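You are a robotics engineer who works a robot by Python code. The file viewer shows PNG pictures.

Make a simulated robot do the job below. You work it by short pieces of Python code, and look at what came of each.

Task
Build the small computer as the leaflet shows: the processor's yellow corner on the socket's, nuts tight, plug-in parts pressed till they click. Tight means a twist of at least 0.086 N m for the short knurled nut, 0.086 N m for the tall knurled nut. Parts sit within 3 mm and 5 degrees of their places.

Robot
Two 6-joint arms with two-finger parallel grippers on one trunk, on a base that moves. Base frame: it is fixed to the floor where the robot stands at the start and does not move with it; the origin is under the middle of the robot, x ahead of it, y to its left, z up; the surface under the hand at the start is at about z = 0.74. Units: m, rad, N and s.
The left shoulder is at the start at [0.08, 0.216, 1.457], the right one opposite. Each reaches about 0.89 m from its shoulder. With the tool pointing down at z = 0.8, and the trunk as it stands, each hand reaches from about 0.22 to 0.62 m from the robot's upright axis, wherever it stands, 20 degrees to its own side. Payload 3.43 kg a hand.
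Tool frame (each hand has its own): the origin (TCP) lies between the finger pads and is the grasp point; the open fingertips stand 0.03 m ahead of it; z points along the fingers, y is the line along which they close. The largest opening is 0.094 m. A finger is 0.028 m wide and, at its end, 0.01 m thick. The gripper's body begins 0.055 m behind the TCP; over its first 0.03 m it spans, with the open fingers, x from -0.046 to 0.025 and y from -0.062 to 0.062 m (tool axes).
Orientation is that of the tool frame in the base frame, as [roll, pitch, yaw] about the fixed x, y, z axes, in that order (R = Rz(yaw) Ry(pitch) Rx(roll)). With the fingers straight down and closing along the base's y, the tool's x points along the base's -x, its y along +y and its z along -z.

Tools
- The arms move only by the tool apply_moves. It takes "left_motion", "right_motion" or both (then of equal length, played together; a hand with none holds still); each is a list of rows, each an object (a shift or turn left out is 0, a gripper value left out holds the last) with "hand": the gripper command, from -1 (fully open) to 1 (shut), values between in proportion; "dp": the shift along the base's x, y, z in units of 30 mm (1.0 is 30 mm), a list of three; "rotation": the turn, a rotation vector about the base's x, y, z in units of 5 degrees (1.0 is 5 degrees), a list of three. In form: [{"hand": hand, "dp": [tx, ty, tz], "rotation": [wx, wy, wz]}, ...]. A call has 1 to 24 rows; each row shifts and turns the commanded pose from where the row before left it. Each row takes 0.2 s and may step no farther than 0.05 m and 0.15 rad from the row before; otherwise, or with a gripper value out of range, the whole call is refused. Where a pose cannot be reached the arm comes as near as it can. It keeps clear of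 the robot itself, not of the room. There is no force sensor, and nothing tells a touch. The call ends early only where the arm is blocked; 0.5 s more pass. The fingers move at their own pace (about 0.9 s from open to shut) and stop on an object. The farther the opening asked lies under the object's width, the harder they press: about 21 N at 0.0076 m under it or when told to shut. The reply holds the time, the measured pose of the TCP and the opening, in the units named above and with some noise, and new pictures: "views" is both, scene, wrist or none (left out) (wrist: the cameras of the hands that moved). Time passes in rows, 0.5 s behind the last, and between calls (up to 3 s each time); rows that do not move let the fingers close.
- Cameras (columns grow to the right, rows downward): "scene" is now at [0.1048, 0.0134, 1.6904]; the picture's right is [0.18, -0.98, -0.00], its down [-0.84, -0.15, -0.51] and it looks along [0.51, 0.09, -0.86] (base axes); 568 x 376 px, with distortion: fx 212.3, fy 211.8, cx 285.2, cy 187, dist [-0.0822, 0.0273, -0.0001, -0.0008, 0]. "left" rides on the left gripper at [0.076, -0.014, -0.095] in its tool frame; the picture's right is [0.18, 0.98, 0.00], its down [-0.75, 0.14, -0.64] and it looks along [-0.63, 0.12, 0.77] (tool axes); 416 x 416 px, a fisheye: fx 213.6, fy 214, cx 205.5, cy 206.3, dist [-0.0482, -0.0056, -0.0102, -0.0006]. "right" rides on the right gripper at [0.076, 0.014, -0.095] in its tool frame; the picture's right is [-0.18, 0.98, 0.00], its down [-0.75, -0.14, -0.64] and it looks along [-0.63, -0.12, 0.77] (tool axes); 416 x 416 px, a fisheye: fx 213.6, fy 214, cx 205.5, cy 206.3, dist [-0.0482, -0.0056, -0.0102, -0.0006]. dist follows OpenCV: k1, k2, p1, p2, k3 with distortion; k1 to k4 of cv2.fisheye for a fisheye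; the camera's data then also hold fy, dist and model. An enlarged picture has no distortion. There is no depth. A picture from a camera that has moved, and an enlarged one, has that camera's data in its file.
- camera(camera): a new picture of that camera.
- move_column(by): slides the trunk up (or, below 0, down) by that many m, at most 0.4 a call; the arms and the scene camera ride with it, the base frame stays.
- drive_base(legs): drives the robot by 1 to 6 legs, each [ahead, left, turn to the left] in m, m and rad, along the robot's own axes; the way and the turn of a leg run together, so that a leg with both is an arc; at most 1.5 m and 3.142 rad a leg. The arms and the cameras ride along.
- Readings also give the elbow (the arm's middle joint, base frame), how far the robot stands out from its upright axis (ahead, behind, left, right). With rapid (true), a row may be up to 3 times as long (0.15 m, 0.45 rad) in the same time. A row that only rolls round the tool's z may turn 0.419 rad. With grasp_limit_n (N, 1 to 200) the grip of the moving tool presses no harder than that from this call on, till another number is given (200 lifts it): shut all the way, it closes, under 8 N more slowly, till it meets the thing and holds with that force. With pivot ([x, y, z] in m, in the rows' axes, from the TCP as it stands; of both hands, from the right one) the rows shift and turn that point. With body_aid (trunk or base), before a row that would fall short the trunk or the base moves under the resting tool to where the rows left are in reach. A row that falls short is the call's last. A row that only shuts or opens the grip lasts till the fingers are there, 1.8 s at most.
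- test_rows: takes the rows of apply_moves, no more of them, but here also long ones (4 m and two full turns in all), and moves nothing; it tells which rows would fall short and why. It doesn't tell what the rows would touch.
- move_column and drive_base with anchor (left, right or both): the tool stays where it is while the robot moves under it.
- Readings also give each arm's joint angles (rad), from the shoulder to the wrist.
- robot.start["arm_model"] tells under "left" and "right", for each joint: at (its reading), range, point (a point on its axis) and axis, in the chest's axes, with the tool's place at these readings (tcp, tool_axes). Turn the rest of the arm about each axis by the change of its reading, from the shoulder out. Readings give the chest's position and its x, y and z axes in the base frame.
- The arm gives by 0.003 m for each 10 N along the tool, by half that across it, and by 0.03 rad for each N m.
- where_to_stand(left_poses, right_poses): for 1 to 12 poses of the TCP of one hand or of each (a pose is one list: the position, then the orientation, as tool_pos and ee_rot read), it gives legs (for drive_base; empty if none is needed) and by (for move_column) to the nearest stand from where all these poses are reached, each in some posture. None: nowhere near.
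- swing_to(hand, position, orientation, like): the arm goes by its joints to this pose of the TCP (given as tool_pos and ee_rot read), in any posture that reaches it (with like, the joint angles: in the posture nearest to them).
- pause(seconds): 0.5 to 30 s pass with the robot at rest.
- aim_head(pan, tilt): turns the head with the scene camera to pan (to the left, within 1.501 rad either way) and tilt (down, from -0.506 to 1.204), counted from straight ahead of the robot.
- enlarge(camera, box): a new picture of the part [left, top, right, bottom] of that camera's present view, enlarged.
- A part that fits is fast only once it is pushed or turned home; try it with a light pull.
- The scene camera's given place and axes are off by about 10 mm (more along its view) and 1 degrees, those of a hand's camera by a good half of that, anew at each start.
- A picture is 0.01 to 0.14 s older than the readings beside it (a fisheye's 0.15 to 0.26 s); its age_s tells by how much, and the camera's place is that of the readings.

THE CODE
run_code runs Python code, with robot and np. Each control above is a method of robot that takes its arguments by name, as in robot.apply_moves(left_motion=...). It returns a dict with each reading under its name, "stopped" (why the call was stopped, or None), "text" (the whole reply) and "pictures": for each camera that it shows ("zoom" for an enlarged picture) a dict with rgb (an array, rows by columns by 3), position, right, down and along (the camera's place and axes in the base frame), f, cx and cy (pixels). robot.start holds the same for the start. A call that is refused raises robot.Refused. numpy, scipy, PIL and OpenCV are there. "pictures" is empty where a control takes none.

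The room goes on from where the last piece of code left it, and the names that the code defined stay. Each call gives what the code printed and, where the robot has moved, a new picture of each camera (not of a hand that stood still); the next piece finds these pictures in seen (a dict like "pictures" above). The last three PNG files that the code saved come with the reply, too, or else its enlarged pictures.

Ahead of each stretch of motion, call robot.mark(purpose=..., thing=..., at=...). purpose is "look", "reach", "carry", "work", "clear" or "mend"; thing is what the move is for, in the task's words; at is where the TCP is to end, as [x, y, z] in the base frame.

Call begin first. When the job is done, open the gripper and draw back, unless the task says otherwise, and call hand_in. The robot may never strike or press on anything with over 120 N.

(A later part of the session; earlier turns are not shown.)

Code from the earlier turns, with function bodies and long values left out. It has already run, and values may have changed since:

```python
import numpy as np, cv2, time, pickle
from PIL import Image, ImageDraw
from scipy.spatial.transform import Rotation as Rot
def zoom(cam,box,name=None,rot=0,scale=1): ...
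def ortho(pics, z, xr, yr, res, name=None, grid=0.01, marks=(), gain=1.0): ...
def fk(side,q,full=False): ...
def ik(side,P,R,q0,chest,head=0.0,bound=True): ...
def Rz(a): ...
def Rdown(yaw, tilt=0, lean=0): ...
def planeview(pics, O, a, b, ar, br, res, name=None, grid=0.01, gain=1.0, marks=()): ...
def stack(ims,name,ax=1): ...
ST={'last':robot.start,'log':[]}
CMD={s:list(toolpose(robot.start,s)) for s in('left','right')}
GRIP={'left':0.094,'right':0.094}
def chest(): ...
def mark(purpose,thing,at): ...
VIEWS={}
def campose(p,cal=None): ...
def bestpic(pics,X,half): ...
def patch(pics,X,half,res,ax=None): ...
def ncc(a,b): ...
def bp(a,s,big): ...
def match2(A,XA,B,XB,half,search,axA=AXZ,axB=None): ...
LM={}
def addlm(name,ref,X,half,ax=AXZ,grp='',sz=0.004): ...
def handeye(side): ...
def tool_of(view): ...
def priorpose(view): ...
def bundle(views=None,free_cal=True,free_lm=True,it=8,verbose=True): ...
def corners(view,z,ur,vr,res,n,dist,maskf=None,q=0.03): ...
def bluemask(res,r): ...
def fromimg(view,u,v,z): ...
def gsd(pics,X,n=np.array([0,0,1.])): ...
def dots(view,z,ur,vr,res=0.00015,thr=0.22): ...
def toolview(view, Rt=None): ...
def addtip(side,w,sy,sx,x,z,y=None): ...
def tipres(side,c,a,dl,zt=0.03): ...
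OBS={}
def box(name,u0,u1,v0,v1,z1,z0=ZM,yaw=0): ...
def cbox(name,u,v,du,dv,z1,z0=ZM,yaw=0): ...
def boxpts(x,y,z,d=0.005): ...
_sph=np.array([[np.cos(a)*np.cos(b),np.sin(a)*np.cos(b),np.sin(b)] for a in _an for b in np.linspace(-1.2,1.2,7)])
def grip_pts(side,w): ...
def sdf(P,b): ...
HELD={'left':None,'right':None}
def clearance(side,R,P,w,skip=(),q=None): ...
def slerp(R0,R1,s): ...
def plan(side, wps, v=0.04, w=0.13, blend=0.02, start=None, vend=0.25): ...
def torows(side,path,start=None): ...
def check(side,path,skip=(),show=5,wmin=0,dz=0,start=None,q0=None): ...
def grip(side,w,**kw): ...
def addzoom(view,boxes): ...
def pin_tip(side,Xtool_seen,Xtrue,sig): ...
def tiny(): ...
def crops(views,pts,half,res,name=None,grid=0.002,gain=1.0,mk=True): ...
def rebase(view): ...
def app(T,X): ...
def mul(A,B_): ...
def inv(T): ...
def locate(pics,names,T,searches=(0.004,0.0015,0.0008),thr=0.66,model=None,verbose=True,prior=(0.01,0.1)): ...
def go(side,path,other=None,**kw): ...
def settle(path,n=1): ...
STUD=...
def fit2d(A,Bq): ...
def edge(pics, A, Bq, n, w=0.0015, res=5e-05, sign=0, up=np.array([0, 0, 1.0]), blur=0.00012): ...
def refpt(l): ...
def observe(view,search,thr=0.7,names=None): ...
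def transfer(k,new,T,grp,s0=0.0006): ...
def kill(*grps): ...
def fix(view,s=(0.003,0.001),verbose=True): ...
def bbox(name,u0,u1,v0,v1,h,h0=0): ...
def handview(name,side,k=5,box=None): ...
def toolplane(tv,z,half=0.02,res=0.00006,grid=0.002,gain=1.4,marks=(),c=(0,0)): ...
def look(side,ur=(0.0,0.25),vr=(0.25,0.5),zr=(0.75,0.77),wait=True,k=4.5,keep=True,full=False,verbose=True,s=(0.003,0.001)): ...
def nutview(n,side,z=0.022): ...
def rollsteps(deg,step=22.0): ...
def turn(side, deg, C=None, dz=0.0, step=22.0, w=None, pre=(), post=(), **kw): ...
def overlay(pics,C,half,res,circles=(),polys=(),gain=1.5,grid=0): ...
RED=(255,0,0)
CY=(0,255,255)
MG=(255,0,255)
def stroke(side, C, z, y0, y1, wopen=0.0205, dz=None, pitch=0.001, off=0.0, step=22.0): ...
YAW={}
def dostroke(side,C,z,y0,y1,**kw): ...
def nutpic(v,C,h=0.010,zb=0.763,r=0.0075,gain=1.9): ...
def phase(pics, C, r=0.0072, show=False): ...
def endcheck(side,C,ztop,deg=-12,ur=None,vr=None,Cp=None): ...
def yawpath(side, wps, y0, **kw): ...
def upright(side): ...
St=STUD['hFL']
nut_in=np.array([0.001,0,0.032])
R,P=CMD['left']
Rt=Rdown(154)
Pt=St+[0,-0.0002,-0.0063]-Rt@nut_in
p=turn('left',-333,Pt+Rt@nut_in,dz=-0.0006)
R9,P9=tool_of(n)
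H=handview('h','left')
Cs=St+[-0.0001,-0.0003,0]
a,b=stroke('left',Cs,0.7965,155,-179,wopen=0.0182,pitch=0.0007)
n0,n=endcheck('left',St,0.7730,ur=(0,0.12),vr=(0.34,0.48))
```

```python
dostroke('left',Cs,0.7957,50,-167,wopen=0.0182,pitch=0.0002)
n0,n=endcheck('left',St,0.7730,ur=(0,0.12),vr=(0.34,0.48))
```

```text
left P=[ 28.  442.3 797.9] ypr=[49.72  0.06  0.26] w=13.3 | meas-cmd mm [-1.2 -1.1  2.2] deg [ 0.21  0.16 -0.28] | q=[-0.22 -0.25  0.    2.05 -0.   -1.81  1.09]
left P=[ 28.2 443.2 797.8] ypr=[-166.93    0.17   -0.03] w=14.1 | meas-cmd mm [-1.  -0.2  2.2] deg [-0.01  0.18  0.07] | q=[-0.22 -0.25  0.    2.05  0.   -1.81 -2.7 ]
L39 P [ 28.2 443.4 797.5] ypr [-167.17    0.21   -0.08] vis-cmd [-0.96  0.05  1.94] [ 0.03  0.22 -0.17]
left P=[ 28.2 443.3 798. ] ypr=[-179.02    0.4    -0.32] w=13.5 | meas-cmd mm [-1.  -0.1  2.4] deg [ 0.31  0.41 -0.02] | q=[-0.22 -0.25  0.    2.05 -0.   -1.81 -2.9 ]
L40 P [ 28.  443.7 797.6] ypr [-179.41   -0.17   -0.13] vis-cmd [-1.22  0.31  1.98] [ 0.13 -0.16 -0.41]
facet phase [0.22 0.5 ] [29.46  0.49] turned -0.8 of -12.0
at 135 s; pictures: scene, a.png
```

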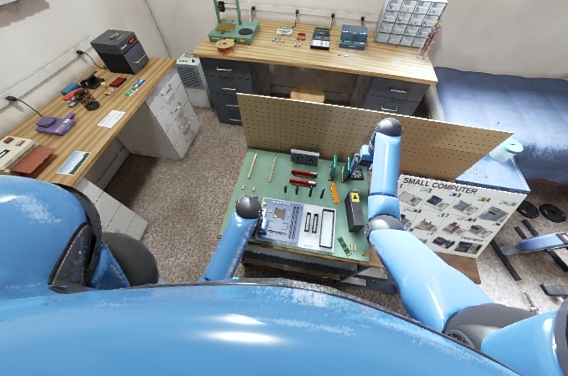

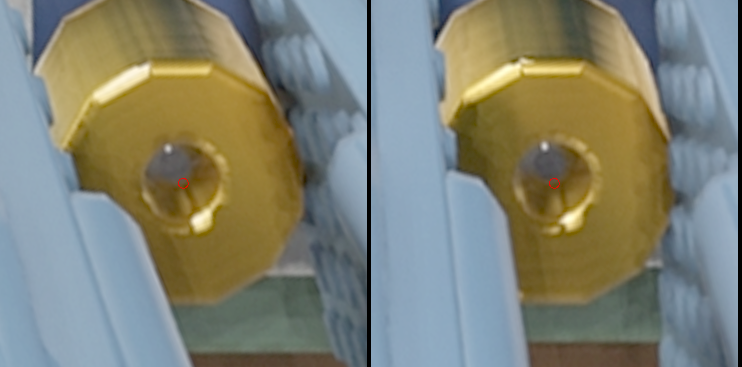

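```python
cbox('nFL',*St[:2],0.0145,0.0145,0.7735); del OBS['studhFL']
print(LM['nutD']['X'],list(LM['nutD']['obs']))
ims=[ortho(VIEWS[v],0.757,(0.405,0.475),(0.09,0.2),0.0002,grid=0.01) for v in('R1','S1')]
ims2=[ortho(VIEWS[v],0.846,(0.335,0.425),(0.09,0.2),0.0002,grid=0.01) for v in('R1','R2')]
stack([np.concatenate(ims,1),np.concatenate(ims2,1)],'a.png',0)
def best(skip,ND):
    out=[]
    for psi in range(-90,91,10):
        for al in range(0,66,5):
            Rr=Rdown(psi,al)
            for ox in(0,-0.006,-0.009):
                # nut's middle at tool x=ox; lowest finger corner 1.5 mm over the mat
                low=min((Rr@np.array([x,0,0.03]))[2] for x in(-0.014,0.014)); zT=0.7485-low
                zz=(0.7535-zT-Rr[2,0]*ox)/Rr[2,2]
                if zz>0.0275: continue
                Pp=np.r_[ND[:2],0.7535]-Rr@np.array([ox,0,zz])
                c=clearance('right',Rr,Pp,0.021,skip=list(skip)+['nutD',('f+','table'),('f-','table')]); k=min(c,key=c.get)
                out.append((round(c[k]*1000,1),psi,al,ox,round(zz*1000,1),k))
    return sorted(out,reverse=True)[:6]
ND=LM['nutD']['X']
for sk in([],['drvR'],['drvL'],['drvR','drvL']): print(sk,best(sk,ND))
```

```text
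[0.4464 0.1527 0.7549] ['R1', 'S0', 'S1']
[] [(np.float64(-4.9), 0, 0, -0.009, np.float64(25.0), ('body', 'peg')), (np.float64(-5.1), 0, 5, -0.006, np.float64(26.7), ('body', 'peg')), (np.float64(-5.2), 0, 10, 0, np.float64(27.4), ('body', 'peg')), (np.float64(-5.2), 0, 0, -0.006, np.float64(25.0), ('ball', 'peg')), (np.float64(-5.3), 60, 0, -0.009, np.float64(25.0), ('rail', 'peg')), (np.float64(-5.3), 50, 0, 0, np.float64(25.0), ('body', 'peg'))]
['drvR'] [(np.float64(-4.9), 0, 0, -0.009, np.float64(25.0), ('body', 'peg')), (np.float64(-5.1), 0, 5, -0.006, np.float64(26.7), ('body', 'peg')), (np.float64(-5.2), 0, 10, 0, np.float64(27.4), ('body', 'peg')), (np.float64(-5.2), 0, 0, -0.006, np.float64(25.0), ('ball', 'peg')), (np.float64(-5.3), 60, 0, -0.009, np.float64(25.0), ('rail', 'peg')), (np.float64(-5.3), 50, 0, 0, np.float64(25.0), ('body', 'peg'))]
['drvL'] [(np.float64(-4.9), 0, 0, -0.009, np.float64(25.0), ('body', 'peg')), (np.float64(-5.1), 0, 5, -0.006, np.float64(26.7), ('body', 'peg')), (np.float64(-5.2), 0, 10, 0, np.float64(27.4), ('body', 'peg')), (np.float64(-5.2), 0, 0, -0.006, np.float64(25.0), ('ball', 'peg')), (np.float64(-5.3), 60, 0, -0.009, np.float64(25.0), ('rail', 'peg')), (np.float64(-5.3), 50, 0, 0, np.float64(25.0), ('body', 'peg'))]
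['drvR', 'drvL'] [(np.float64(-4.9), 0, 0, -0.009, np.float64(25.0), ('body', 'peg')), (np.float64(-5.1), 0, 5, -0.006, np.float64(26.7), ('body', 'peg')), (np.float64(-5.2), 0, 10, 0, np.float64(27.4), ('body', 'peg')), (np.float64(-5.2), 0, 0, -0.006, np.float64(25.0), ('ball', 'peg')), (np.float64(-5.3), 60, 0, -0.009, np.float64(25.0), ('rail', 'peg')), (np.float64(-5.3), 50, 0, 0, np.float64(25.0), ('body', 'peg'))]
at 135 s; pictures: a.png
```

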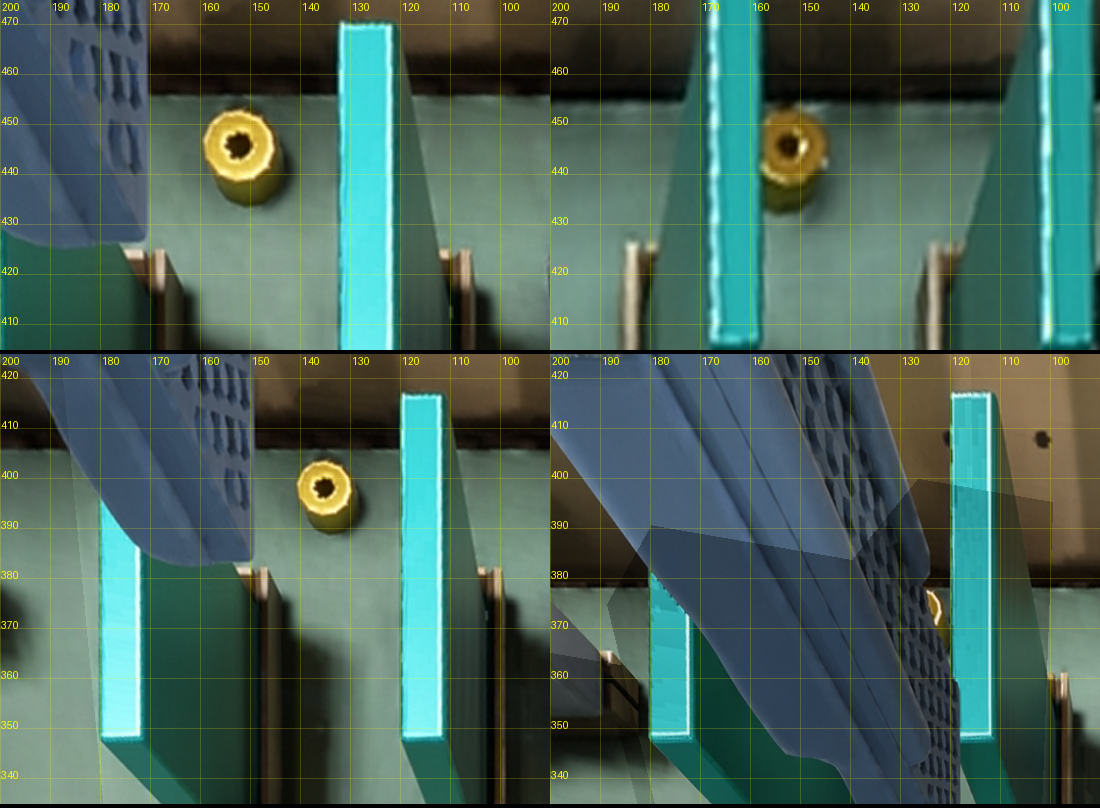

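```python
ims=[planeview(VIEWS[v],[0.474,0,0],[0,0,1],[0,1,0],(0.86,0.735),(0.11,-0.02),0.0003,grid=0.01,gain=1.4) for v in('R1','R2','S2')]
stack(ims,'a.png')
box('peg',0.473,0.8,-0.45,0.61,1.057,0.7)
cbox('drvR',0.3825,0.1155,0.07,0.009,0.846); cbox('drvL',0.3825,0.1757,0.07,0.009,0.846); box('restR',0.342,0.4245,0.1055,0.1255,0.762); box('restL',0.342,0.4245,0.1657,0.1857,0.762)
ND=np.array([0.4455,0.1525,0.757]); cbox('nutD',*ND[:2],0.0145,0.0145,0.757)
def nutgrasp(ND,psi,al,ox,gap=0.0015):
    Rr=Rdown(psi,al); low=min((Rr@np.array([x,0,0.03]))[2] for x in(-0.014,0.014)); zT=0.747+gap-low
    zz=(0.754-zT-Rr[2,0]*ox)/Rr[2,2]
    return Rr,np.r_[ND[:2],0.754]-Rr@np.array([ox,0,zz]),zz
def best(skip,ND,n=6):
    out=[]
    for psi in range(-80,81,10):
        for al in range(0,66,5):
            for ox in(-0.004,0,0.004,0.008):
                Rr,Pp,zz=nutgrasp(ND,psi,al,ox)
                if zz>0.0285: continue
                c=clearance('right',Rr,Pp,0.021,skip=list(skip)+['nutD',('f+','table'),('f-','table')]); k=min(c,key=c.get)
                out.append((round(float(c[k])*1000,1),psi,al,ox,round(float(zz)*1000,1),k))
    return sorted(out,reverse=True)[:n]
for sk in([],['drvR'],['drvL'],['drvR','drvL']): print(sk,best(sk,ND))
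```

```text
[] [(-3.2, 0, 15, 0.008, 25.9, ('rail', 'drvL')), (-3.8, 0, 45, 0.008, 28.2, ('f+', 'drvL')), (-3.8, 0, 40, 0.008, 27.9, ('f+', 'drvL')), (-3.8, 0, 35, 0.008, 27.5, ('f+', 'drvL')), (-3.8, 0, 30, 0.008, 27.1, ('f+', 'drvL')), (-3.8, 0, 25, 0.008, 26.7, ('f+', 'drvL'))]
['drvR'] [(1.4, 40, 45, 0.008, 28.2, ('f-', 'peg')), (1.0, 50, 45, 0.008, 28.2, ('f-', 'peg')), (-0.3, 50, 40, 0.008, 27.9, ('body', 'peg')), (-0.9, 40, 40, 0.008, 27.9, ('rail', 'drvL')), (-2.8, 60, 45, 0.008, 28.2, ('body', 'peg')), (-3.2, 40, 35, 0.008, 27.5, ('rail', 'drvL'))]
['drvL'] [(0.2, -30, 35, 0.008, 27.5, ('rail', 'drvR')), (-0.6, -40, 35, 0.008, 27.5, ('f+', 'peg')), (-2.2, -30, 40, 0.008, 27.9, ('cam', 'ramB')), (-2.3, 0, 45, 0.008, 28.2, ('rail', 'drvR')), (-2.3, 0, 35, 0.008, 27.5, ('rail', 'drvR')), (-2.3, 0, 30, 0.008, 27.1, ('rail', 'drvR'))]
['drvR', 'drvL'] [(7.0, 0, 30, 0.008, 27.1, ('f+', 'peg')), (7.0, 0, 20, 0.004, 27.8, ('f+', 'restL')), (6.6, 0, 35, 0.008, 27.5, ('f+', 'restL')), (6.2, 0, 25, 0.008, 26.7, ('f+', 'peg')), (6.0, -10, 40, 0.008, 27.9, ('f+', 'peg')), (5.6, 0, 20, 0.008, 26.3, ('f+', 'peg'))]
at 135 s; pictures: a.png
```

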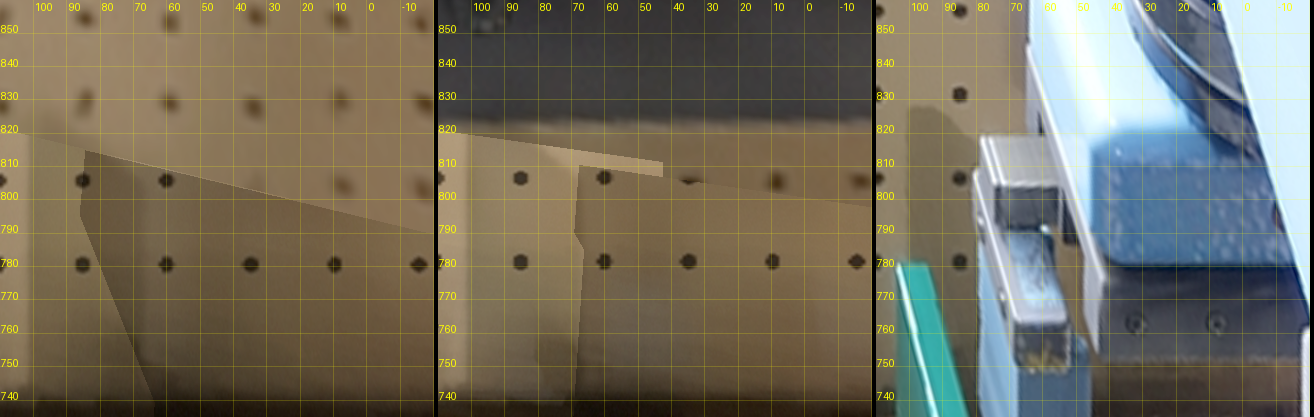

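```python
box('peg',0.4722,0.8,-0.45,0.61,1.057,0.7)
def tl(al,yaw=0,az=0): return Rz(az)@Rot.from_euler('y',-al,degrees=True).as_matrix()@Rz(-az)@Rdown(yaw)
def cl(side,R,P,w,skip=(),n=5,dz=0):
    c,h=chest(); q0=np.array(ST['last'][side+'_joint angles']); q0[6]=0; q,e=ik(side,P,R,q0,c+[0,0,dz],h)
    print('q',np.round(q,2),'err %.1f'%(e*1000),['%s/%s %.1f'%(k[0],k[1],d*1000) for k,d in sorted(clearance(side,R,P,w,skip,q).items(),key=lambda x:x[1])[:n]])
for al in(25,30):
    for ox in(0.006,0.008):
        Rr,Pp,zz=nutgrasp(ND,0,al,ox); Pp=Pp+[0,0.0235,0]; print(al,ox,round(zz*1000,1),Pp)
        cl('right',Rr,Pp,0.068,skip=['drvL',('f+','table'),('f-','table')]); cl('right',Rr,Pp,0.0145,skip=['drvL','nutD',('f+','table'),('f-','table')])
for al in(30,35,40):
    cl('left',Rdown(0,al),np.array([0.372,0.1757,0.833]),0.03)
```

```text
25 0.006 27.7 [0.4392 0.176  0.7816]
q [-0.18  0.92  0.    0.22 -0.12 -0.69  0.25] err 7.5 ['f-/nutD 3.3', 'f-/drvR 6.0', 'rail/drvR 7.0', 'body/drvR 7.0', 'f+/peg 7.6']
q [-0.18  0.92  0.    0.22 -0.12 -0.69  0.25] err 7.5 ['rail/drvR 7.0', 'body/drvR 7.0', 'f+/peg 7.6', 'f-/peg 7.6', 'f+/restL 7.7']
25 0.008 26.7 [0.4415 0.176  0.7816]
q [-0.18  0.92  0.    0.22 -0.12 -0.69  0.25] err 9.1 ['f-/nutD 3.3', 'f+/peg 5.4', 'f-/peg 5.4', 'f-/drvR 6.0', 'rail/drvR 7.0']
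q [-0.18  0.92  0.    0.22 -0.12 -0.69  0.25] err 9.1 ['f+/peg 5.4', 'f-/peg 5.4', 'rail/drvR 7.0', 'body/drvR 7.0', 'f+/restL 9.7']
30 0.006 28.3 [0.4366 0.176  0.7815]
q [-0.19  0.82  0.    0.39 -0.15 -0.7   0.28] err 0.0 ['f-/nutD 3.3', 'f-/drvR 6.0', 'rail/drvR 7.0', 'body/drvR 7.0', 'f-/restR 8.0']
q [-0.19  0.82  0.    0.39 -0.15 -0.7   0.28] err 0.0 ['f+/restL 6.2', 'f-/restL 6.2', 'rail/drvR 7.0', 'body/drvR 7.0', 'f+/peg 8.5']
30 0.008 27.1 [0.4389 0.176  0.7815]
q [-0.19  0.86  0.    0.3  -0.15 -0.65  0.29] err 0.0 ['f-/nutD 3.3', 'f-/drvR 6.0', 'f+/peg 6.2', 'f-/peg 6.2', 'rail/drvR 7.0']
q [-0.19  0.86  0.    0.3  -0.15 -0.65  0.29] err 0.0 ['f+/peg 6.2', 'f-/peg 6.2', 'rail/drvR 7.0', 'body/drvR 7.0', 'f+/restL 8.3']
q [-0.58  0.83  0.    0.55 -0.34 -0.95  0.71] err 0.0 ['f+/drvL 10.5', 'f-/drvL 10.5', 'f-/drvR 25.7', 'rail/drvL 31.5', 'rail/drvR 32.2']
q [-0.59  0.76  0.    0.65 -0.41 -0.92  0.76] err 0.0 ['f+/drvL 10.5', 'f-/drvL 10.5', 'f-/drvR 25.7', 'rail/drvL 30.4', 'rail/drvR 31.1']
q [-0.61  0.71  0.    0.71 -0.49 -0.88  0.82] err 0.0 ['f+/drvL 10.5', 'f-/drvL 10.5', 'cam/antR 24.7', 'f-/drvR 25.7', 'rail/drvL 29.3']
at 135 s; pictures: none, as the robot has not moved
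```

```python
rebase(n)
R,P=CMD['left']; Rd=Rdown(0,33); Pd=np.array([0.373,0.1757,0.832]); Ph=Pd-Rd[:,2]*0.058
GRIP['left']=0.0195
pl=[(P,R,0.0195)]+settle(plan('left',[dict(P=P+[0,0,0.042],R=Rdown(-172),v=0.02,b=0.012),dict(P=[0.12,0.37,0.865],R=tl(10,-115),w=0.03,b=0.03),dict(P=[0.23,0.26,0.895],R=tl(24,-50),b=0.03),dict(P=Ph+[-0.03,0.008,0.012],R=tl(32,-6),b=0.02),dict(P=Ph,R=Rd,v=0.015)],w=0.146))
check('left',pl)
PRW=np.array([0.15,0.065,0.915])
pr=plan('right',[dict(P=PRW,R=Rdown(0,30),w=0.068)],v=0.025,w=0.08); check('right',pr)
def armgap(pl,pr):
    n=max(len(pl),len(pr)); c,h=chest(); q={s:np.array(ST['last'][s+'_joint angles']) for s in('left','right')}; out=[]
    for i in range(n):
        pts={}
        for s,p in(('left',pl),('right',pr)):
            P1,R1,w=p[min(i,len(p)-1)]; q[s],e=ik(s,P1,R1,q[s],c,h); J=fk(s,q[s],True)[2]; e_,w_=[Rz(np.degrees(h))@J[k]+c for k in(3,5)]
            d=grip_pts(s,max(w,0.01)); X=np.vstack([v[::3] for v in d.values()]+([HELD[s]] if HELD[s] is not None else []))@R1.T+P1
            pts[s]=np.vstack([X]+[_sph[::2]*0.052+e_+(w_-e_)*t for t in np.linspace(0,0.9,8)])
        out.append(cKDTree(pts['left']).query(pts['right'])[0].min())
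    print('arm gap %.0f mm at row %d'%(min(out)*1000,int(np.argmin(out)))); return min(out)
from scipy.spatial import cKDTree
armgap(pl,pr)
```

```text
rebase left P [ 28.  443.7 797.6] ypr [-179.41   -0.17   -0.13] shift mm [-1.2  0.3  2. ] deg [ 0.13 -0.16 -0.41]
rows 28 unreached [] q end [-0.62  0.63  0.    1.05 -0.34 -1.21  0.66] min q4 1.05 min q6 -1.93
 clear: ['f+/nFL 2.3@1', 'f-/nFL 2.5@1', 'f+/slotG 3.8@1', 'f+/board 4.5@0', 'f-/board 5.0@0']
rows 9 unreached [] q end [ 0.02 -0.14  0.    2.25  0.01 -1.58 -0.01] min q4 1.39 min q6 -1.91
 clear: ['f-/leaf3 25.1@2', 'f-/leaf2 25.9@2', 'body/leaf3 35.5@2', 'rail/leaf3 35.6@2', 'f+/drvR 41.7@0']
arm gap 31 mm at row 26
at 135 s; pictures: none, as the robot has not moved
```

```python
mark('reach','drive (in the way of a short knurled nut)',Pd)
go('left',pl,other=pr)
n=look('left',ur=(0.2,0.46),vr=(0.03,0.37),zr=(0.75,0.85))
nr=look('right',ur=(0.0,0.46),vr=(0.0,0.3),zr=(0.75,0.80),wait=False)
stack([ortho(VIEWS[n],0.846,(0.33,0.43),(0.10,0.21),0.0002,grid=0.01),ortho(VIEWS[n],0.762,(0.30,0.40),(0.10,0.21),0.0002,grid=0.01)],'a.png')
```

```text
left P=[340.8 174.8 880.5] ypr=[ 0.6  33.    0.09] w=29.6 | meas-cmd mm [-0.6 -0.9 -0.1] deg [ 0.08 -0.    0.65] | q=[-0.62  0.63  0.    1.06 -0.35 -1.22  0.67]
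right P=[148.8  65.8 913.8] ypr=[ 0.2  29.74  0.03] w=68.1 | meas-cmd mm [-1.2  0.8 -1.2] deg [0.03 0.26 0.22] | q=[ 0.01 -0.15  0.    2.25  0.   -1.58 -0.01]
L41 n 8 inl 8 med mm 0.06 vs reading [ 0.6  0.1  0.5 -0.3 -0.6  0.3] sd [0.2  0.24 0.2 ]
L41 P [341.2 175.2 881.4] ypr [ 0.61 33.06  0.05] vis-cmd [-0.24 -0.51  0.73] [ 0.04 -0.06  0.63]
R42 n 14 inl 14 med mm 0.14 vs reading [-0.1 -0.2 -0.9 -0.3  1.2 -0.3] sd [0.19 0.18 0.19]
R42 P [148.8  65.4 912.9] ypr [ 0.1  29.8   0.01] vis-cmd [-1.23  0.38 -2.1 ] [0.01 0.2  0.1 ]
at 142 s; pictures: scene, right, left, a.png
```

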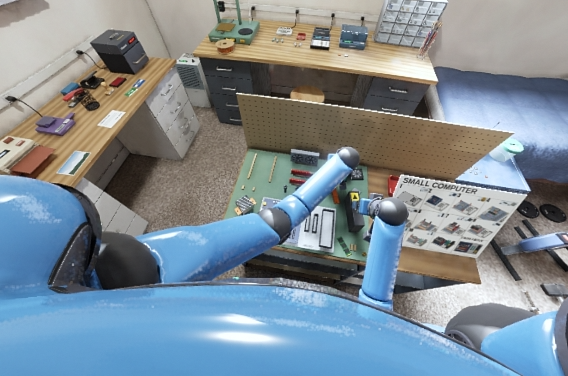

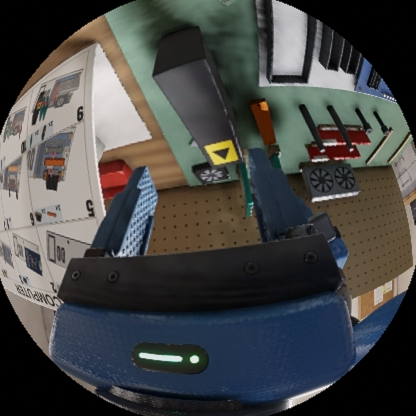

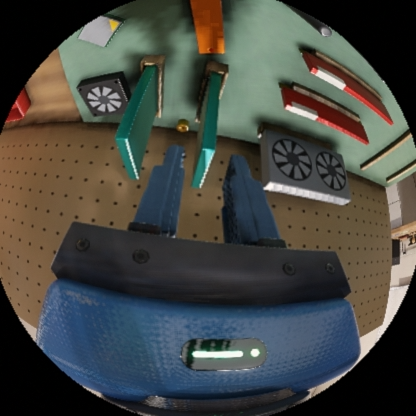

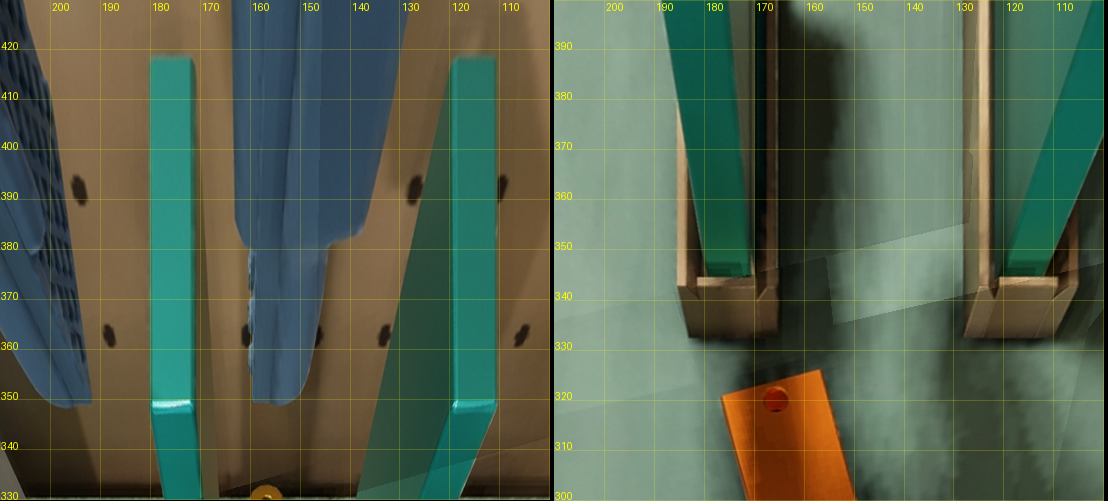

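```python
rebase(n); rebase(nr); nD=n
Pd=np.array([0.373,0.1755,0.832]); Rd=Rdown(0,33)
p=plan('left',[dict(P=Pd,R=Rd,v=0.02)]); p.append((Pd,Rd,0.0)); check('left',p[:-1])
go('left',p)
n=look('left',ur=(0.25,0.46),vr=(0.03,0.37),zr=(0.75,0.80)); nDg=n
Rv,Pv=tool_of(n); DRV_GRASP=(Rv,Pv); DRV_CMD=list(CMD['left'])
HELD['left']=(boxpts((0.3485,0.4185),(0.171,0.180),(0.747,0.846))-Pv)@Rv; drvL_box=OBS.pop('drvL')
R,P=CMD['left']; PHOLD=np.array([0.335,0.50,0.885])
p=plan('left',[dict(P=P+[0,0,0.03],v=0.012,b=0.008),dict(P=P+[-0.032,0.015,0.062],b=0.02),dict(P=PHOLD)],v=0.04)
check('left',p,wmin=0.008); tiny()
```

```text
rebase left P [341.2 175.2 881.4] ypr [ 0.61 33.06  0.05] shift mm [-0.2 -0.5  0.7] deg [ 0.04 -0.06  0.63]
rebase right P [148.8  65.4 912.9] ypr [ 0.1  29.8   0.01] shift mm [-1.2  0.4 -2.1] deg [0.01 0.2  0.1 ]
rows 5 unreached [] q end [-0.59  0.78  0.    0.62 -0.38 -0.94  0.74] min q4 0.62 min q6 -1.18
 clear: ['f+/drvL 10.1@0', 'f-/drvL 10.7@1', 'f-/drvR 25.3@2', 'rail/drvL 29.4@4', 'rail/drvR 30.1@4']
left P=[373.7 174.4 833.2] ypr=[ 0.32 33.   -0.49] w=13.6 | meas-cmd mm [ 0.7 -1.1  1.2] deg [-0.41 -0.    0.05] | q=[-0.58  0.78  0.    0.63 -0.38 -0.94  0.74]
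L43 n 6 inl 6 med mm 0.08 vs reading [ 0.6  0.7 -1.3  0.1  0.1  0.8] sd [0.17 0.23 0.16]
L43 P [373.5 176.  832.1] ypr [ 0.32 33.05 -0.38] vis-cmd [0.51 0.5  0.14] [-0.32 -0.05  0.11]
rows 14 unreached [] q end [-0.    0.29  0.    1.61  0.   -1.32 -0.  ] min q4 0.65 min q6 -1.33
 clear: ['held/restL -6.9@0', 'held/table 4.8@0', 'held/ramB 19.8@9', 'held/gpu 21.0@5', 'held/nutD 23.2@0']
at 145 s; pictures: scene, left, t.png
```

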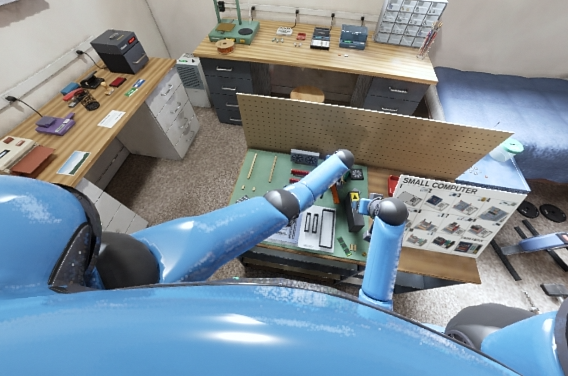

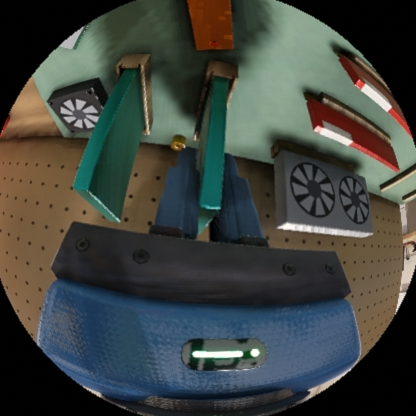

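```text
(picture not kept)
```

```python
p1=zoom('left',[160,140,260,240],'a.png',rot=180,scale=2)
H=handview('h','left',box=[150,130,265,245]); Image.fromarray(planeview(H,[0.0135,0,0],[0,0,1],[0,1,0],(-0.04,0.036),(0.028,-0.028),0.0001,grid=0.005,gain=1.8)).save('b.png')
```

```text
at 145 s; pictures: a.png, b.png
```

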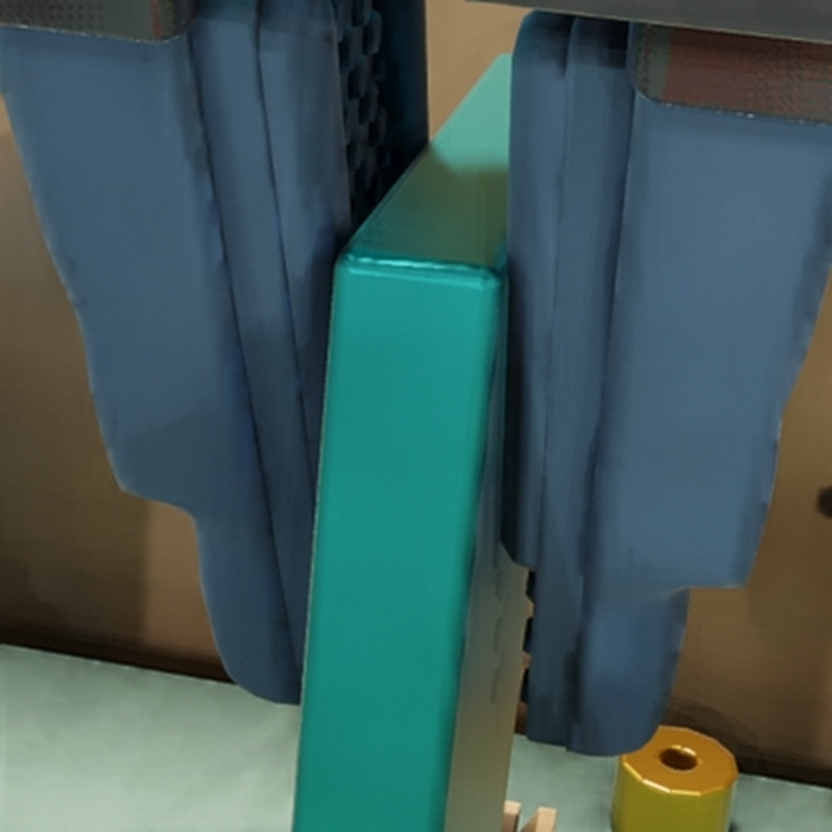

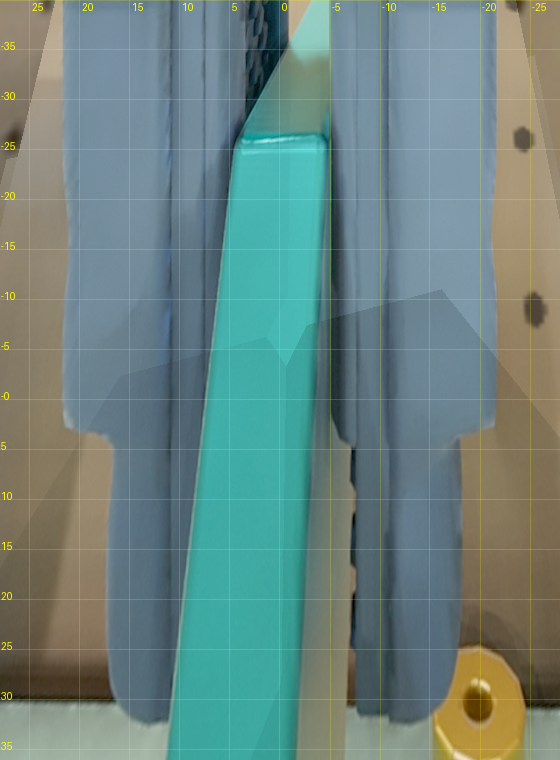

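```python
mark('carry','drive (held aside)',PHOLD)
Rn,Pn,zz=nutgrasp(ND,0,30,0.0075); Pn=Pn+[0,0.0235,0]; print(zz,Pn)
Phn=Pn-Rn[:,2]*0.035
pr0=[(CMD['right'][1],CMD['right'][0],0.068)]*9
pr=pr0+settle(plan('right',[dict(P=[0.28,0.165,0.90],b=0.04),dict(P=Pn-Rn[:,2]*0.10+[0,0.003,0],R=Rn,b=0.03),dict(P=Phn,v=0.018)],v=0.035))
check('right',pr,show=7); armgap(p,pr)
```

```text
0.027401923788646636 [0.4383 0.176  0.7815]
rows 24 unreached [] q end [-0.19  0.63  0.    0.84 -0.12 -0.96  0.24] min q4 0.84 min q6 -1.58
 clear: ['f-/drvR 6.0@22', 'rail/drvR 7.1@22', 'body/drvR 8.8@22', 'f-/restR 18.0@22', 'f+/gpu 19.6@19', 'f+/peg 24.3@22', 'f-/peg 24.3@22']
arm gap 47 mm at row 3
at 145 s; pictures: none, as the robot has not moved
```

```python
pr=pr0+settle(plan('right',[dict(P=[0.28,0.168,0.90],b=0.04),dict(P=Pn-Rn[:,2]*0.10+[0,0.005,0],R=Rn,b=0.03),dict(P=Phn+[0,0.003,0],v=0.018)],v=0.035))
go('left',p,other=pr)
nr=look('right',ur=(0.25,0.47),vr=(0.03,0.37),zr=(0.75,0.80))
stack([ortho(VIEWS[nr],0.757,(0.40,0.475),(0.10,0.23),0.00016,grid=0.005,marks=[ND],gain=1.3),ortho(VIEWS[nr],0.846,(0.33,0.43),(0.09,0.16),0.0002,grid=0.01)],'a.png')
```

```text
left P=[336.1 500.  884.4] ypr=[ 0.32 33.   -0.49] w=13.6 | meas-cmd mm [ 1.1  0.  -0.6] deg [-0.41 -0.    0.05] | q=[ 0.    0.29  0.    1.6   0.   -1.32  0.  ]
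right P=[421.  177.9 812.2] ypr=[-0.03 30.02 -0.03] w=68.1 | meas-cmd mm [ 0.2 -1.1  0.4] deg [-0.03 -0.02 -0.04] | q=[-0.2   0.63  0.    0.85 -0.12 -0.97  0.24]
R44 n 1 inl 1 med mm 0.11 vs reading [-0.4  0.4  0.2  0.1  0.1  0.1] sd [0.32 0.45 0.44]
R44 P [420.1 178.5 812.1] ypr [ 0.05 30.02 -0.04] vis-cmd [-0.67 -0.51  0.34] [-0.03 -0.02  0.03]
at 150 s; pictures: scene, right, left, a.png
```

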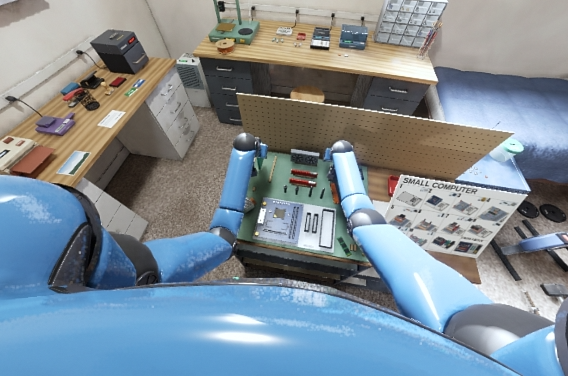

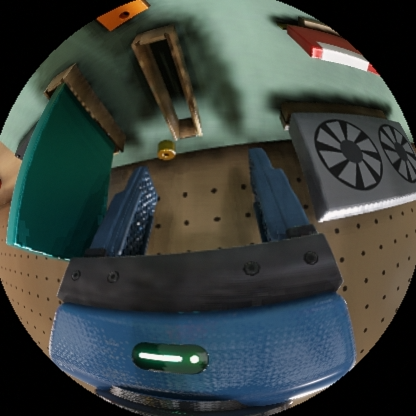

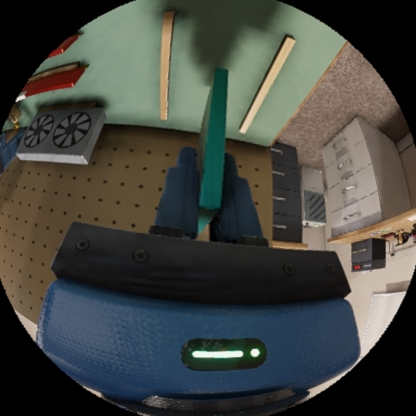

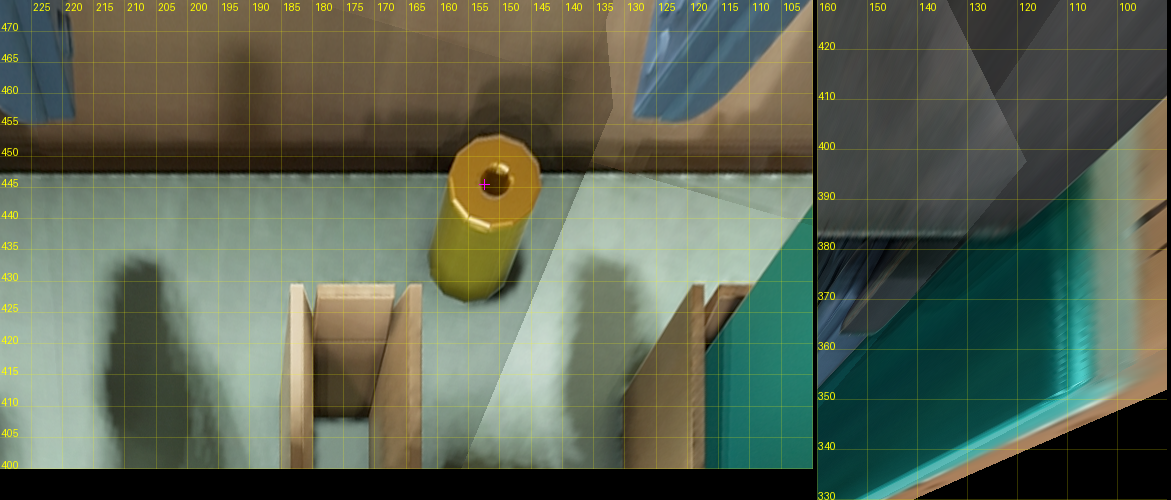

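```python
rebase(nr); NDv=np.array([0.4458,0.1507,0.757])
Rn,Pn,zz=nutgrasp(NDv,0,30,0.0075,gap=0.0013); Pn=Pn+[0,0.0235,0]
mark('reach','short knurled nut',Pn)
p=plan('right',[dict(P=Pn-Rn[:,2]*0.015,R=Rn,v=0.012,b=0.004),dict(P=Pn,v=0.008)]); check('right',p)
go('right',p); grip('right',0.0); kill('nutD'); del OBS['nutD']
nr=look('right',ur=(0.3,0.47),vr=(0.1,0.3),zr=(0.75,0.80))
H=handview('h','right'); a=zoom('right',[165,120,245,200])
stack([ortho(VIEWS[nr],0.757,(0.415,0.465),(0.15,0.20),0.0001,grid=0.005,gain=1.3),np.rot90(a['rgb'],2)],'a.png')
```

```text
rebase right P [420.1 178.5 812.1] ypr [ 0.05 30.02 -0.04] shift mm [-0.7 -0.5  0.3] deg [-0.03 -0.02  0.03]
rows 6 unreached [] q end [-0.18  0.83  0.    0.38 -0.15 -0.69  0.27] min q4 0.38 min q6 -0.94
 clear: ['f+/table 1.3@5', 'f-/table 1.3@5', 'f-/drvR 4.2@3', 'f-/nutD 5.0@3', 'body/drvR 5.2@3']
right P=[438.7 175.6 783.3] ypr=[-0.03 30.02 -0.03] w=68.1 | meas-cmd mm [0.  1.4 2. ] deg [-0.03 -0.02 -0.04] | q=[-0.19  0.83  0.    0.37 -0.15 -0.69  0.27]
right P=[438.4 176.  782.2] ypr=[ 0.15 30.02  0.03] w=13.3 | meas-cmd mm [-0.3  1.8  0.9] deg [ 0.03 -0.02  0.16] | q=[-0.18  0.82  0.    0.38 -0.14 -0.7   0.27]
R45 n 0 inl 0 med mm 0.00 vs reading [ 0.  0. -0.  0.  0. -0.] sd [0.6 0.6 0.6]
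R45 P [438.8 175.9 781.9] ypr [ 0.16 30.04 -0.02] vis-cmd [0.12 1.66 0.6 ] [-0.02 -0.04  0.15]
at 153 s; pictures: scene, right, a.png
```

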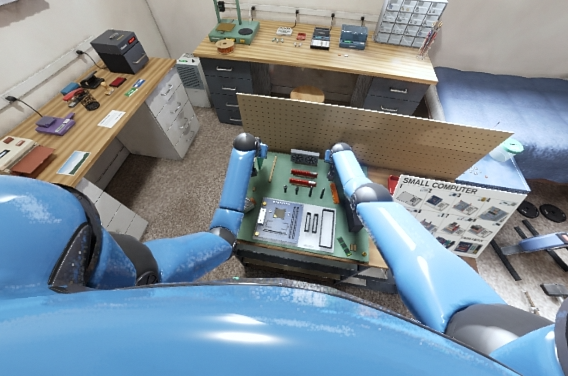

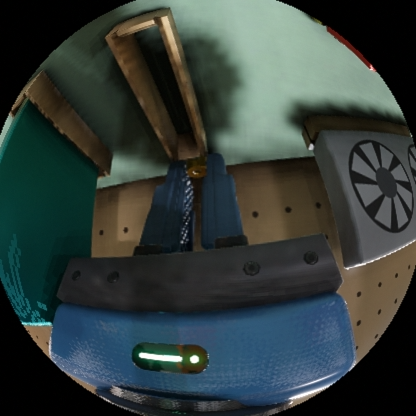

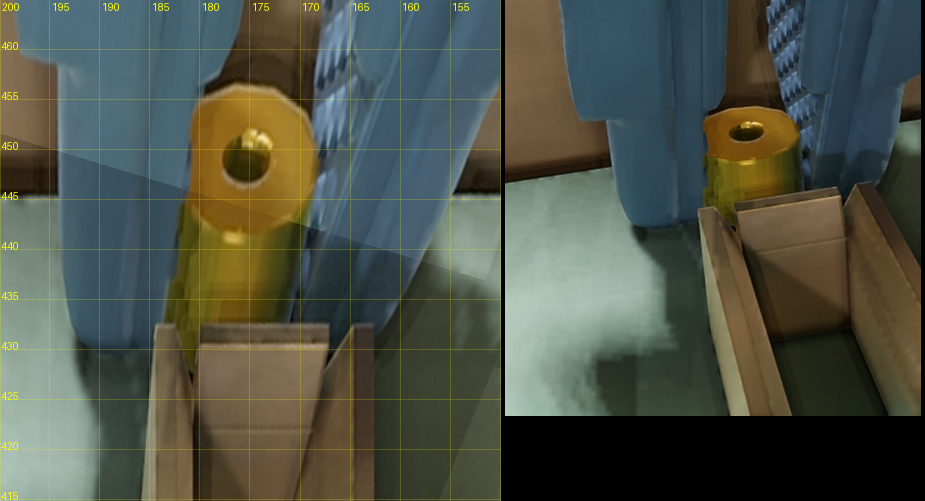

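```python
R,P=CMD['right']
Rv,Pv=tool_of(nr)
top_t=(np.array([0.4388+0.0083,0.1759,0.7819-0.0238])-Pv)@Rv; top_t[1]=0; ax_t=np.array([0,0,1.])@Rv; print(top_t,ax_t)
nut_in=top_t-ax_t*0.010; St=STUD['hBR']
HELD['right']=(boxpts((-0.005,0.005),(-0.005,0.005),(0,0.01)))@Rv+nut_in
Rt=Rdown(-25,30); Pt=St+[0,0,0.006]-Rt@nut_in
p=settle(plan('right',[dict(P=P-R[:,2]*0.02+[0,0.002,0],v=0.012,b=0.005),dict(P=P-R[:,2]*0.105+[0,0.006,0],b=0.03),dict(P=[0.215,0.27,0.868],R=Rdown(-20,30),b=0.03),dict(P=Pt+[0,0,0.025],R=Rt,b=0.012),dict(P=Pt,v=0.012)],v=0.035))
check('right',p,wmin=0.0135,show=7); armgap([(CMD['left'][1],CMD['left'][0],0.0136)],p)
cl('right',Rt,Pt-[0,0,0.011],0.02,skip=['studhBR'])
```

```text
[0.0047 0.     0.0247] [-0.5006 -0.0004 -0.8657]
rows 16 unreached [] q end [-0.71  0.15  0.    1.58 -0.47 -1.51  1.12] min q4 0.49 min q6 -1.57
 clear: ['held/table 5.1@0', 'rail/drvR 5.7@0', 'body/drvR 5.7@0', 'f+/table 5.9@0', 'f-/table 5.9@0', 'held/studhBR 6.0@14', 'held/slotR 7.8@14']
arm gap 61 mm at row 12
q [-0.71  0.15  0.    1.55 -0.48 -1.48  1.14] err 0.0 ['held/board 3.0', 'f+/slotR 3.4', 'f+/board 3.8', 'f-/board 3.8', 'held/slotR 5.8']
at 153 s; pictures: none, as the robot has not moved
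```

```python
mark('carry','short knurled nut',Pt-[0,0,0.011])
go('right',p)
nr=look('right',ur=(0.1,0.35),vr=(0.15,0.42),full=True); R9,P9=tool_of(nr); print('nut - stud',(P9+R9@nut_in-St)*1000)
addzoom(nr,[[160,125,230,195]])
ns=look('scene',ur=(0.1,0.25),vr=(0.2,0.4),wait=False)
top=P9+R9@top_t
a=overlay(VIEWS[nr],top-[0,0,0.0],0.028,0.00008,[(top,0.0075,CY),(top-[0,0,0.01],0.0075,RED),(St,0.001,MG)],gain=1.5,grid=0.005)
b=overlay(VIEWS[ns],top,0.035,0.0001,[(top,0.0075,CY),(top-[0,0,0.01],0.0075,RED)],gain=1.3)
stack([a,b],'a.png')
```

```text
right P=[176.4 294.  811.6] ypr=[-24.89  30.19   0.09] w=13.3 | meas-cmd mm [0.5 1.  0.8] deg [-0.01 -0.21  0.15] | q=[-0.71  0.15  0.    1.58 -0.48 -1.5   1.13]
scene [ -1.39   1.32 -16.54  -4.22  10.1   -5.94] +- [0.6  0.66 0.59 0.71 0.68 0.65]
left [ 0.31  4.19  2.8  -0.25  1.89  6.43] +- [0.12 0.15 0.15 0.38 0.56 0.59]
right [ 3.79  0.71  0.   -1.52  4.06 -8.85] +- [0.21 0.27 0.25 0.88 0.84 0.8 ]
R45 n 0 inl 0 med mm 0.00 vs reading [-0.  0.  0. -0.  0. -0.] sd [0.65 0.63 0.66]
R46 n 8 inl 8 med mm 0.03 vs reading [-0.6  1.3 -0.6  0.6 -0.1 -0.4] sd [0.15 0.15 0.19]
R46 P [176.4 295.4 810.2] ypr [-24.91  30.21   0.08] vis-cmd [ 0.48  2.41 -0.61] [-0.03 -0.22  0.13]
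nut - stud [0.6229 2.4116 5.4221]
S47 n 11 inl 10 med mm 0.18 vs reading [ 0.1  0.  -0.2  0.1 -0.  -0.1] sd [0.24 0.24 0.27]
at 157 s; pictures: scene, right, a.png
```

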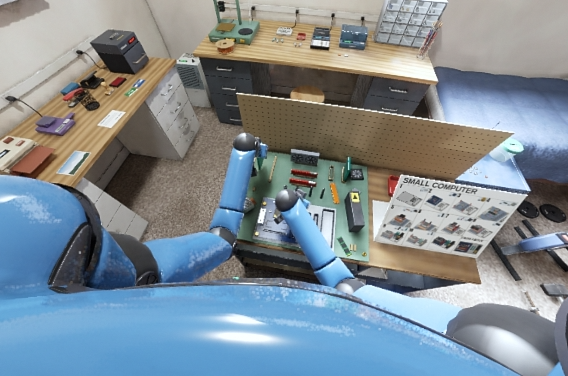

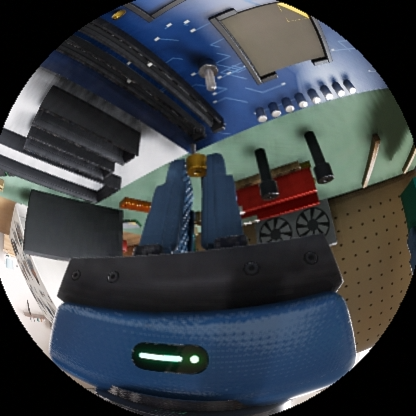

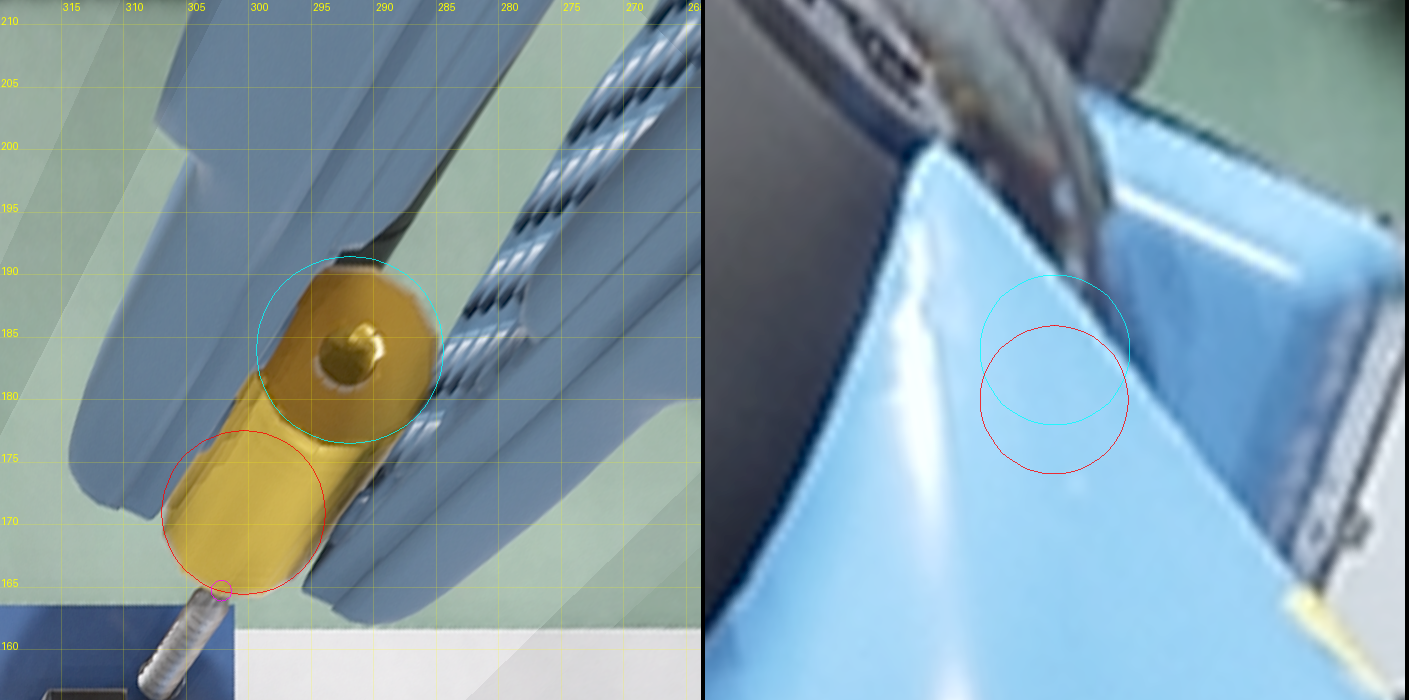

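```python
tv=toolview(nr); Re,te=handeye('right'); print(te)
def ringfit(pics,C,nrm,r0,w=0.0008,angs=None):
    nrm=np.asarray(nrm,float); e1=np.cross([0,1,0.01],nrm); e1/=np.linalg.norm(e1); e2=np.cross(nrm,e1); out=[]
    for a in (angs if angs is not None else np.arange(0,360,10)):
        d=e1*np.cos(np.radians(a))+e2*np.sin(np.radians(a)); t=np.cross(nrm,d); c=C+d*r0
        out.append(edge(pics,c-t*0.0003,c+t*0.0003,1,w=w,up=nrm,res=0.00002,blur=0.00008)[0])
    return np.array(out),e1,e2
f=np.cross([0,1,0],ax_t); f/=np.linalg.norm(f); print(f)
a=planeview(tv,top_t,f,[0,1,0],(-0.010,0.010) if f[0]>0 else (0.010,-0.010),(0.010,-0.010),0.00004,grid=0.001,gain=1.7)
b=planeview(tv,top_t-ax_t*0.005,ax_t,[0,1,0],(0.011,-0.011),(0.010,-0.010),0.00004,grid=0.001,gain=1.7)
c=planeview(tv,[0.0135,0,0],[0,0,1],[0,1,0],(0.026,0.034),(0.02,-0.02),0.00004,grid=0.001,gain=1.7)
stack([np.concatenate([np.pad(a,((0,b.shape[0]-a.shape[0]),(0,0),(0,0))),b],1),c],'a.png',0)
```

```text
[ 0.0748  0.0176 -0.0955]
[-0.8657  0.      0.5006]
at 157 s; pictures: a.png
```

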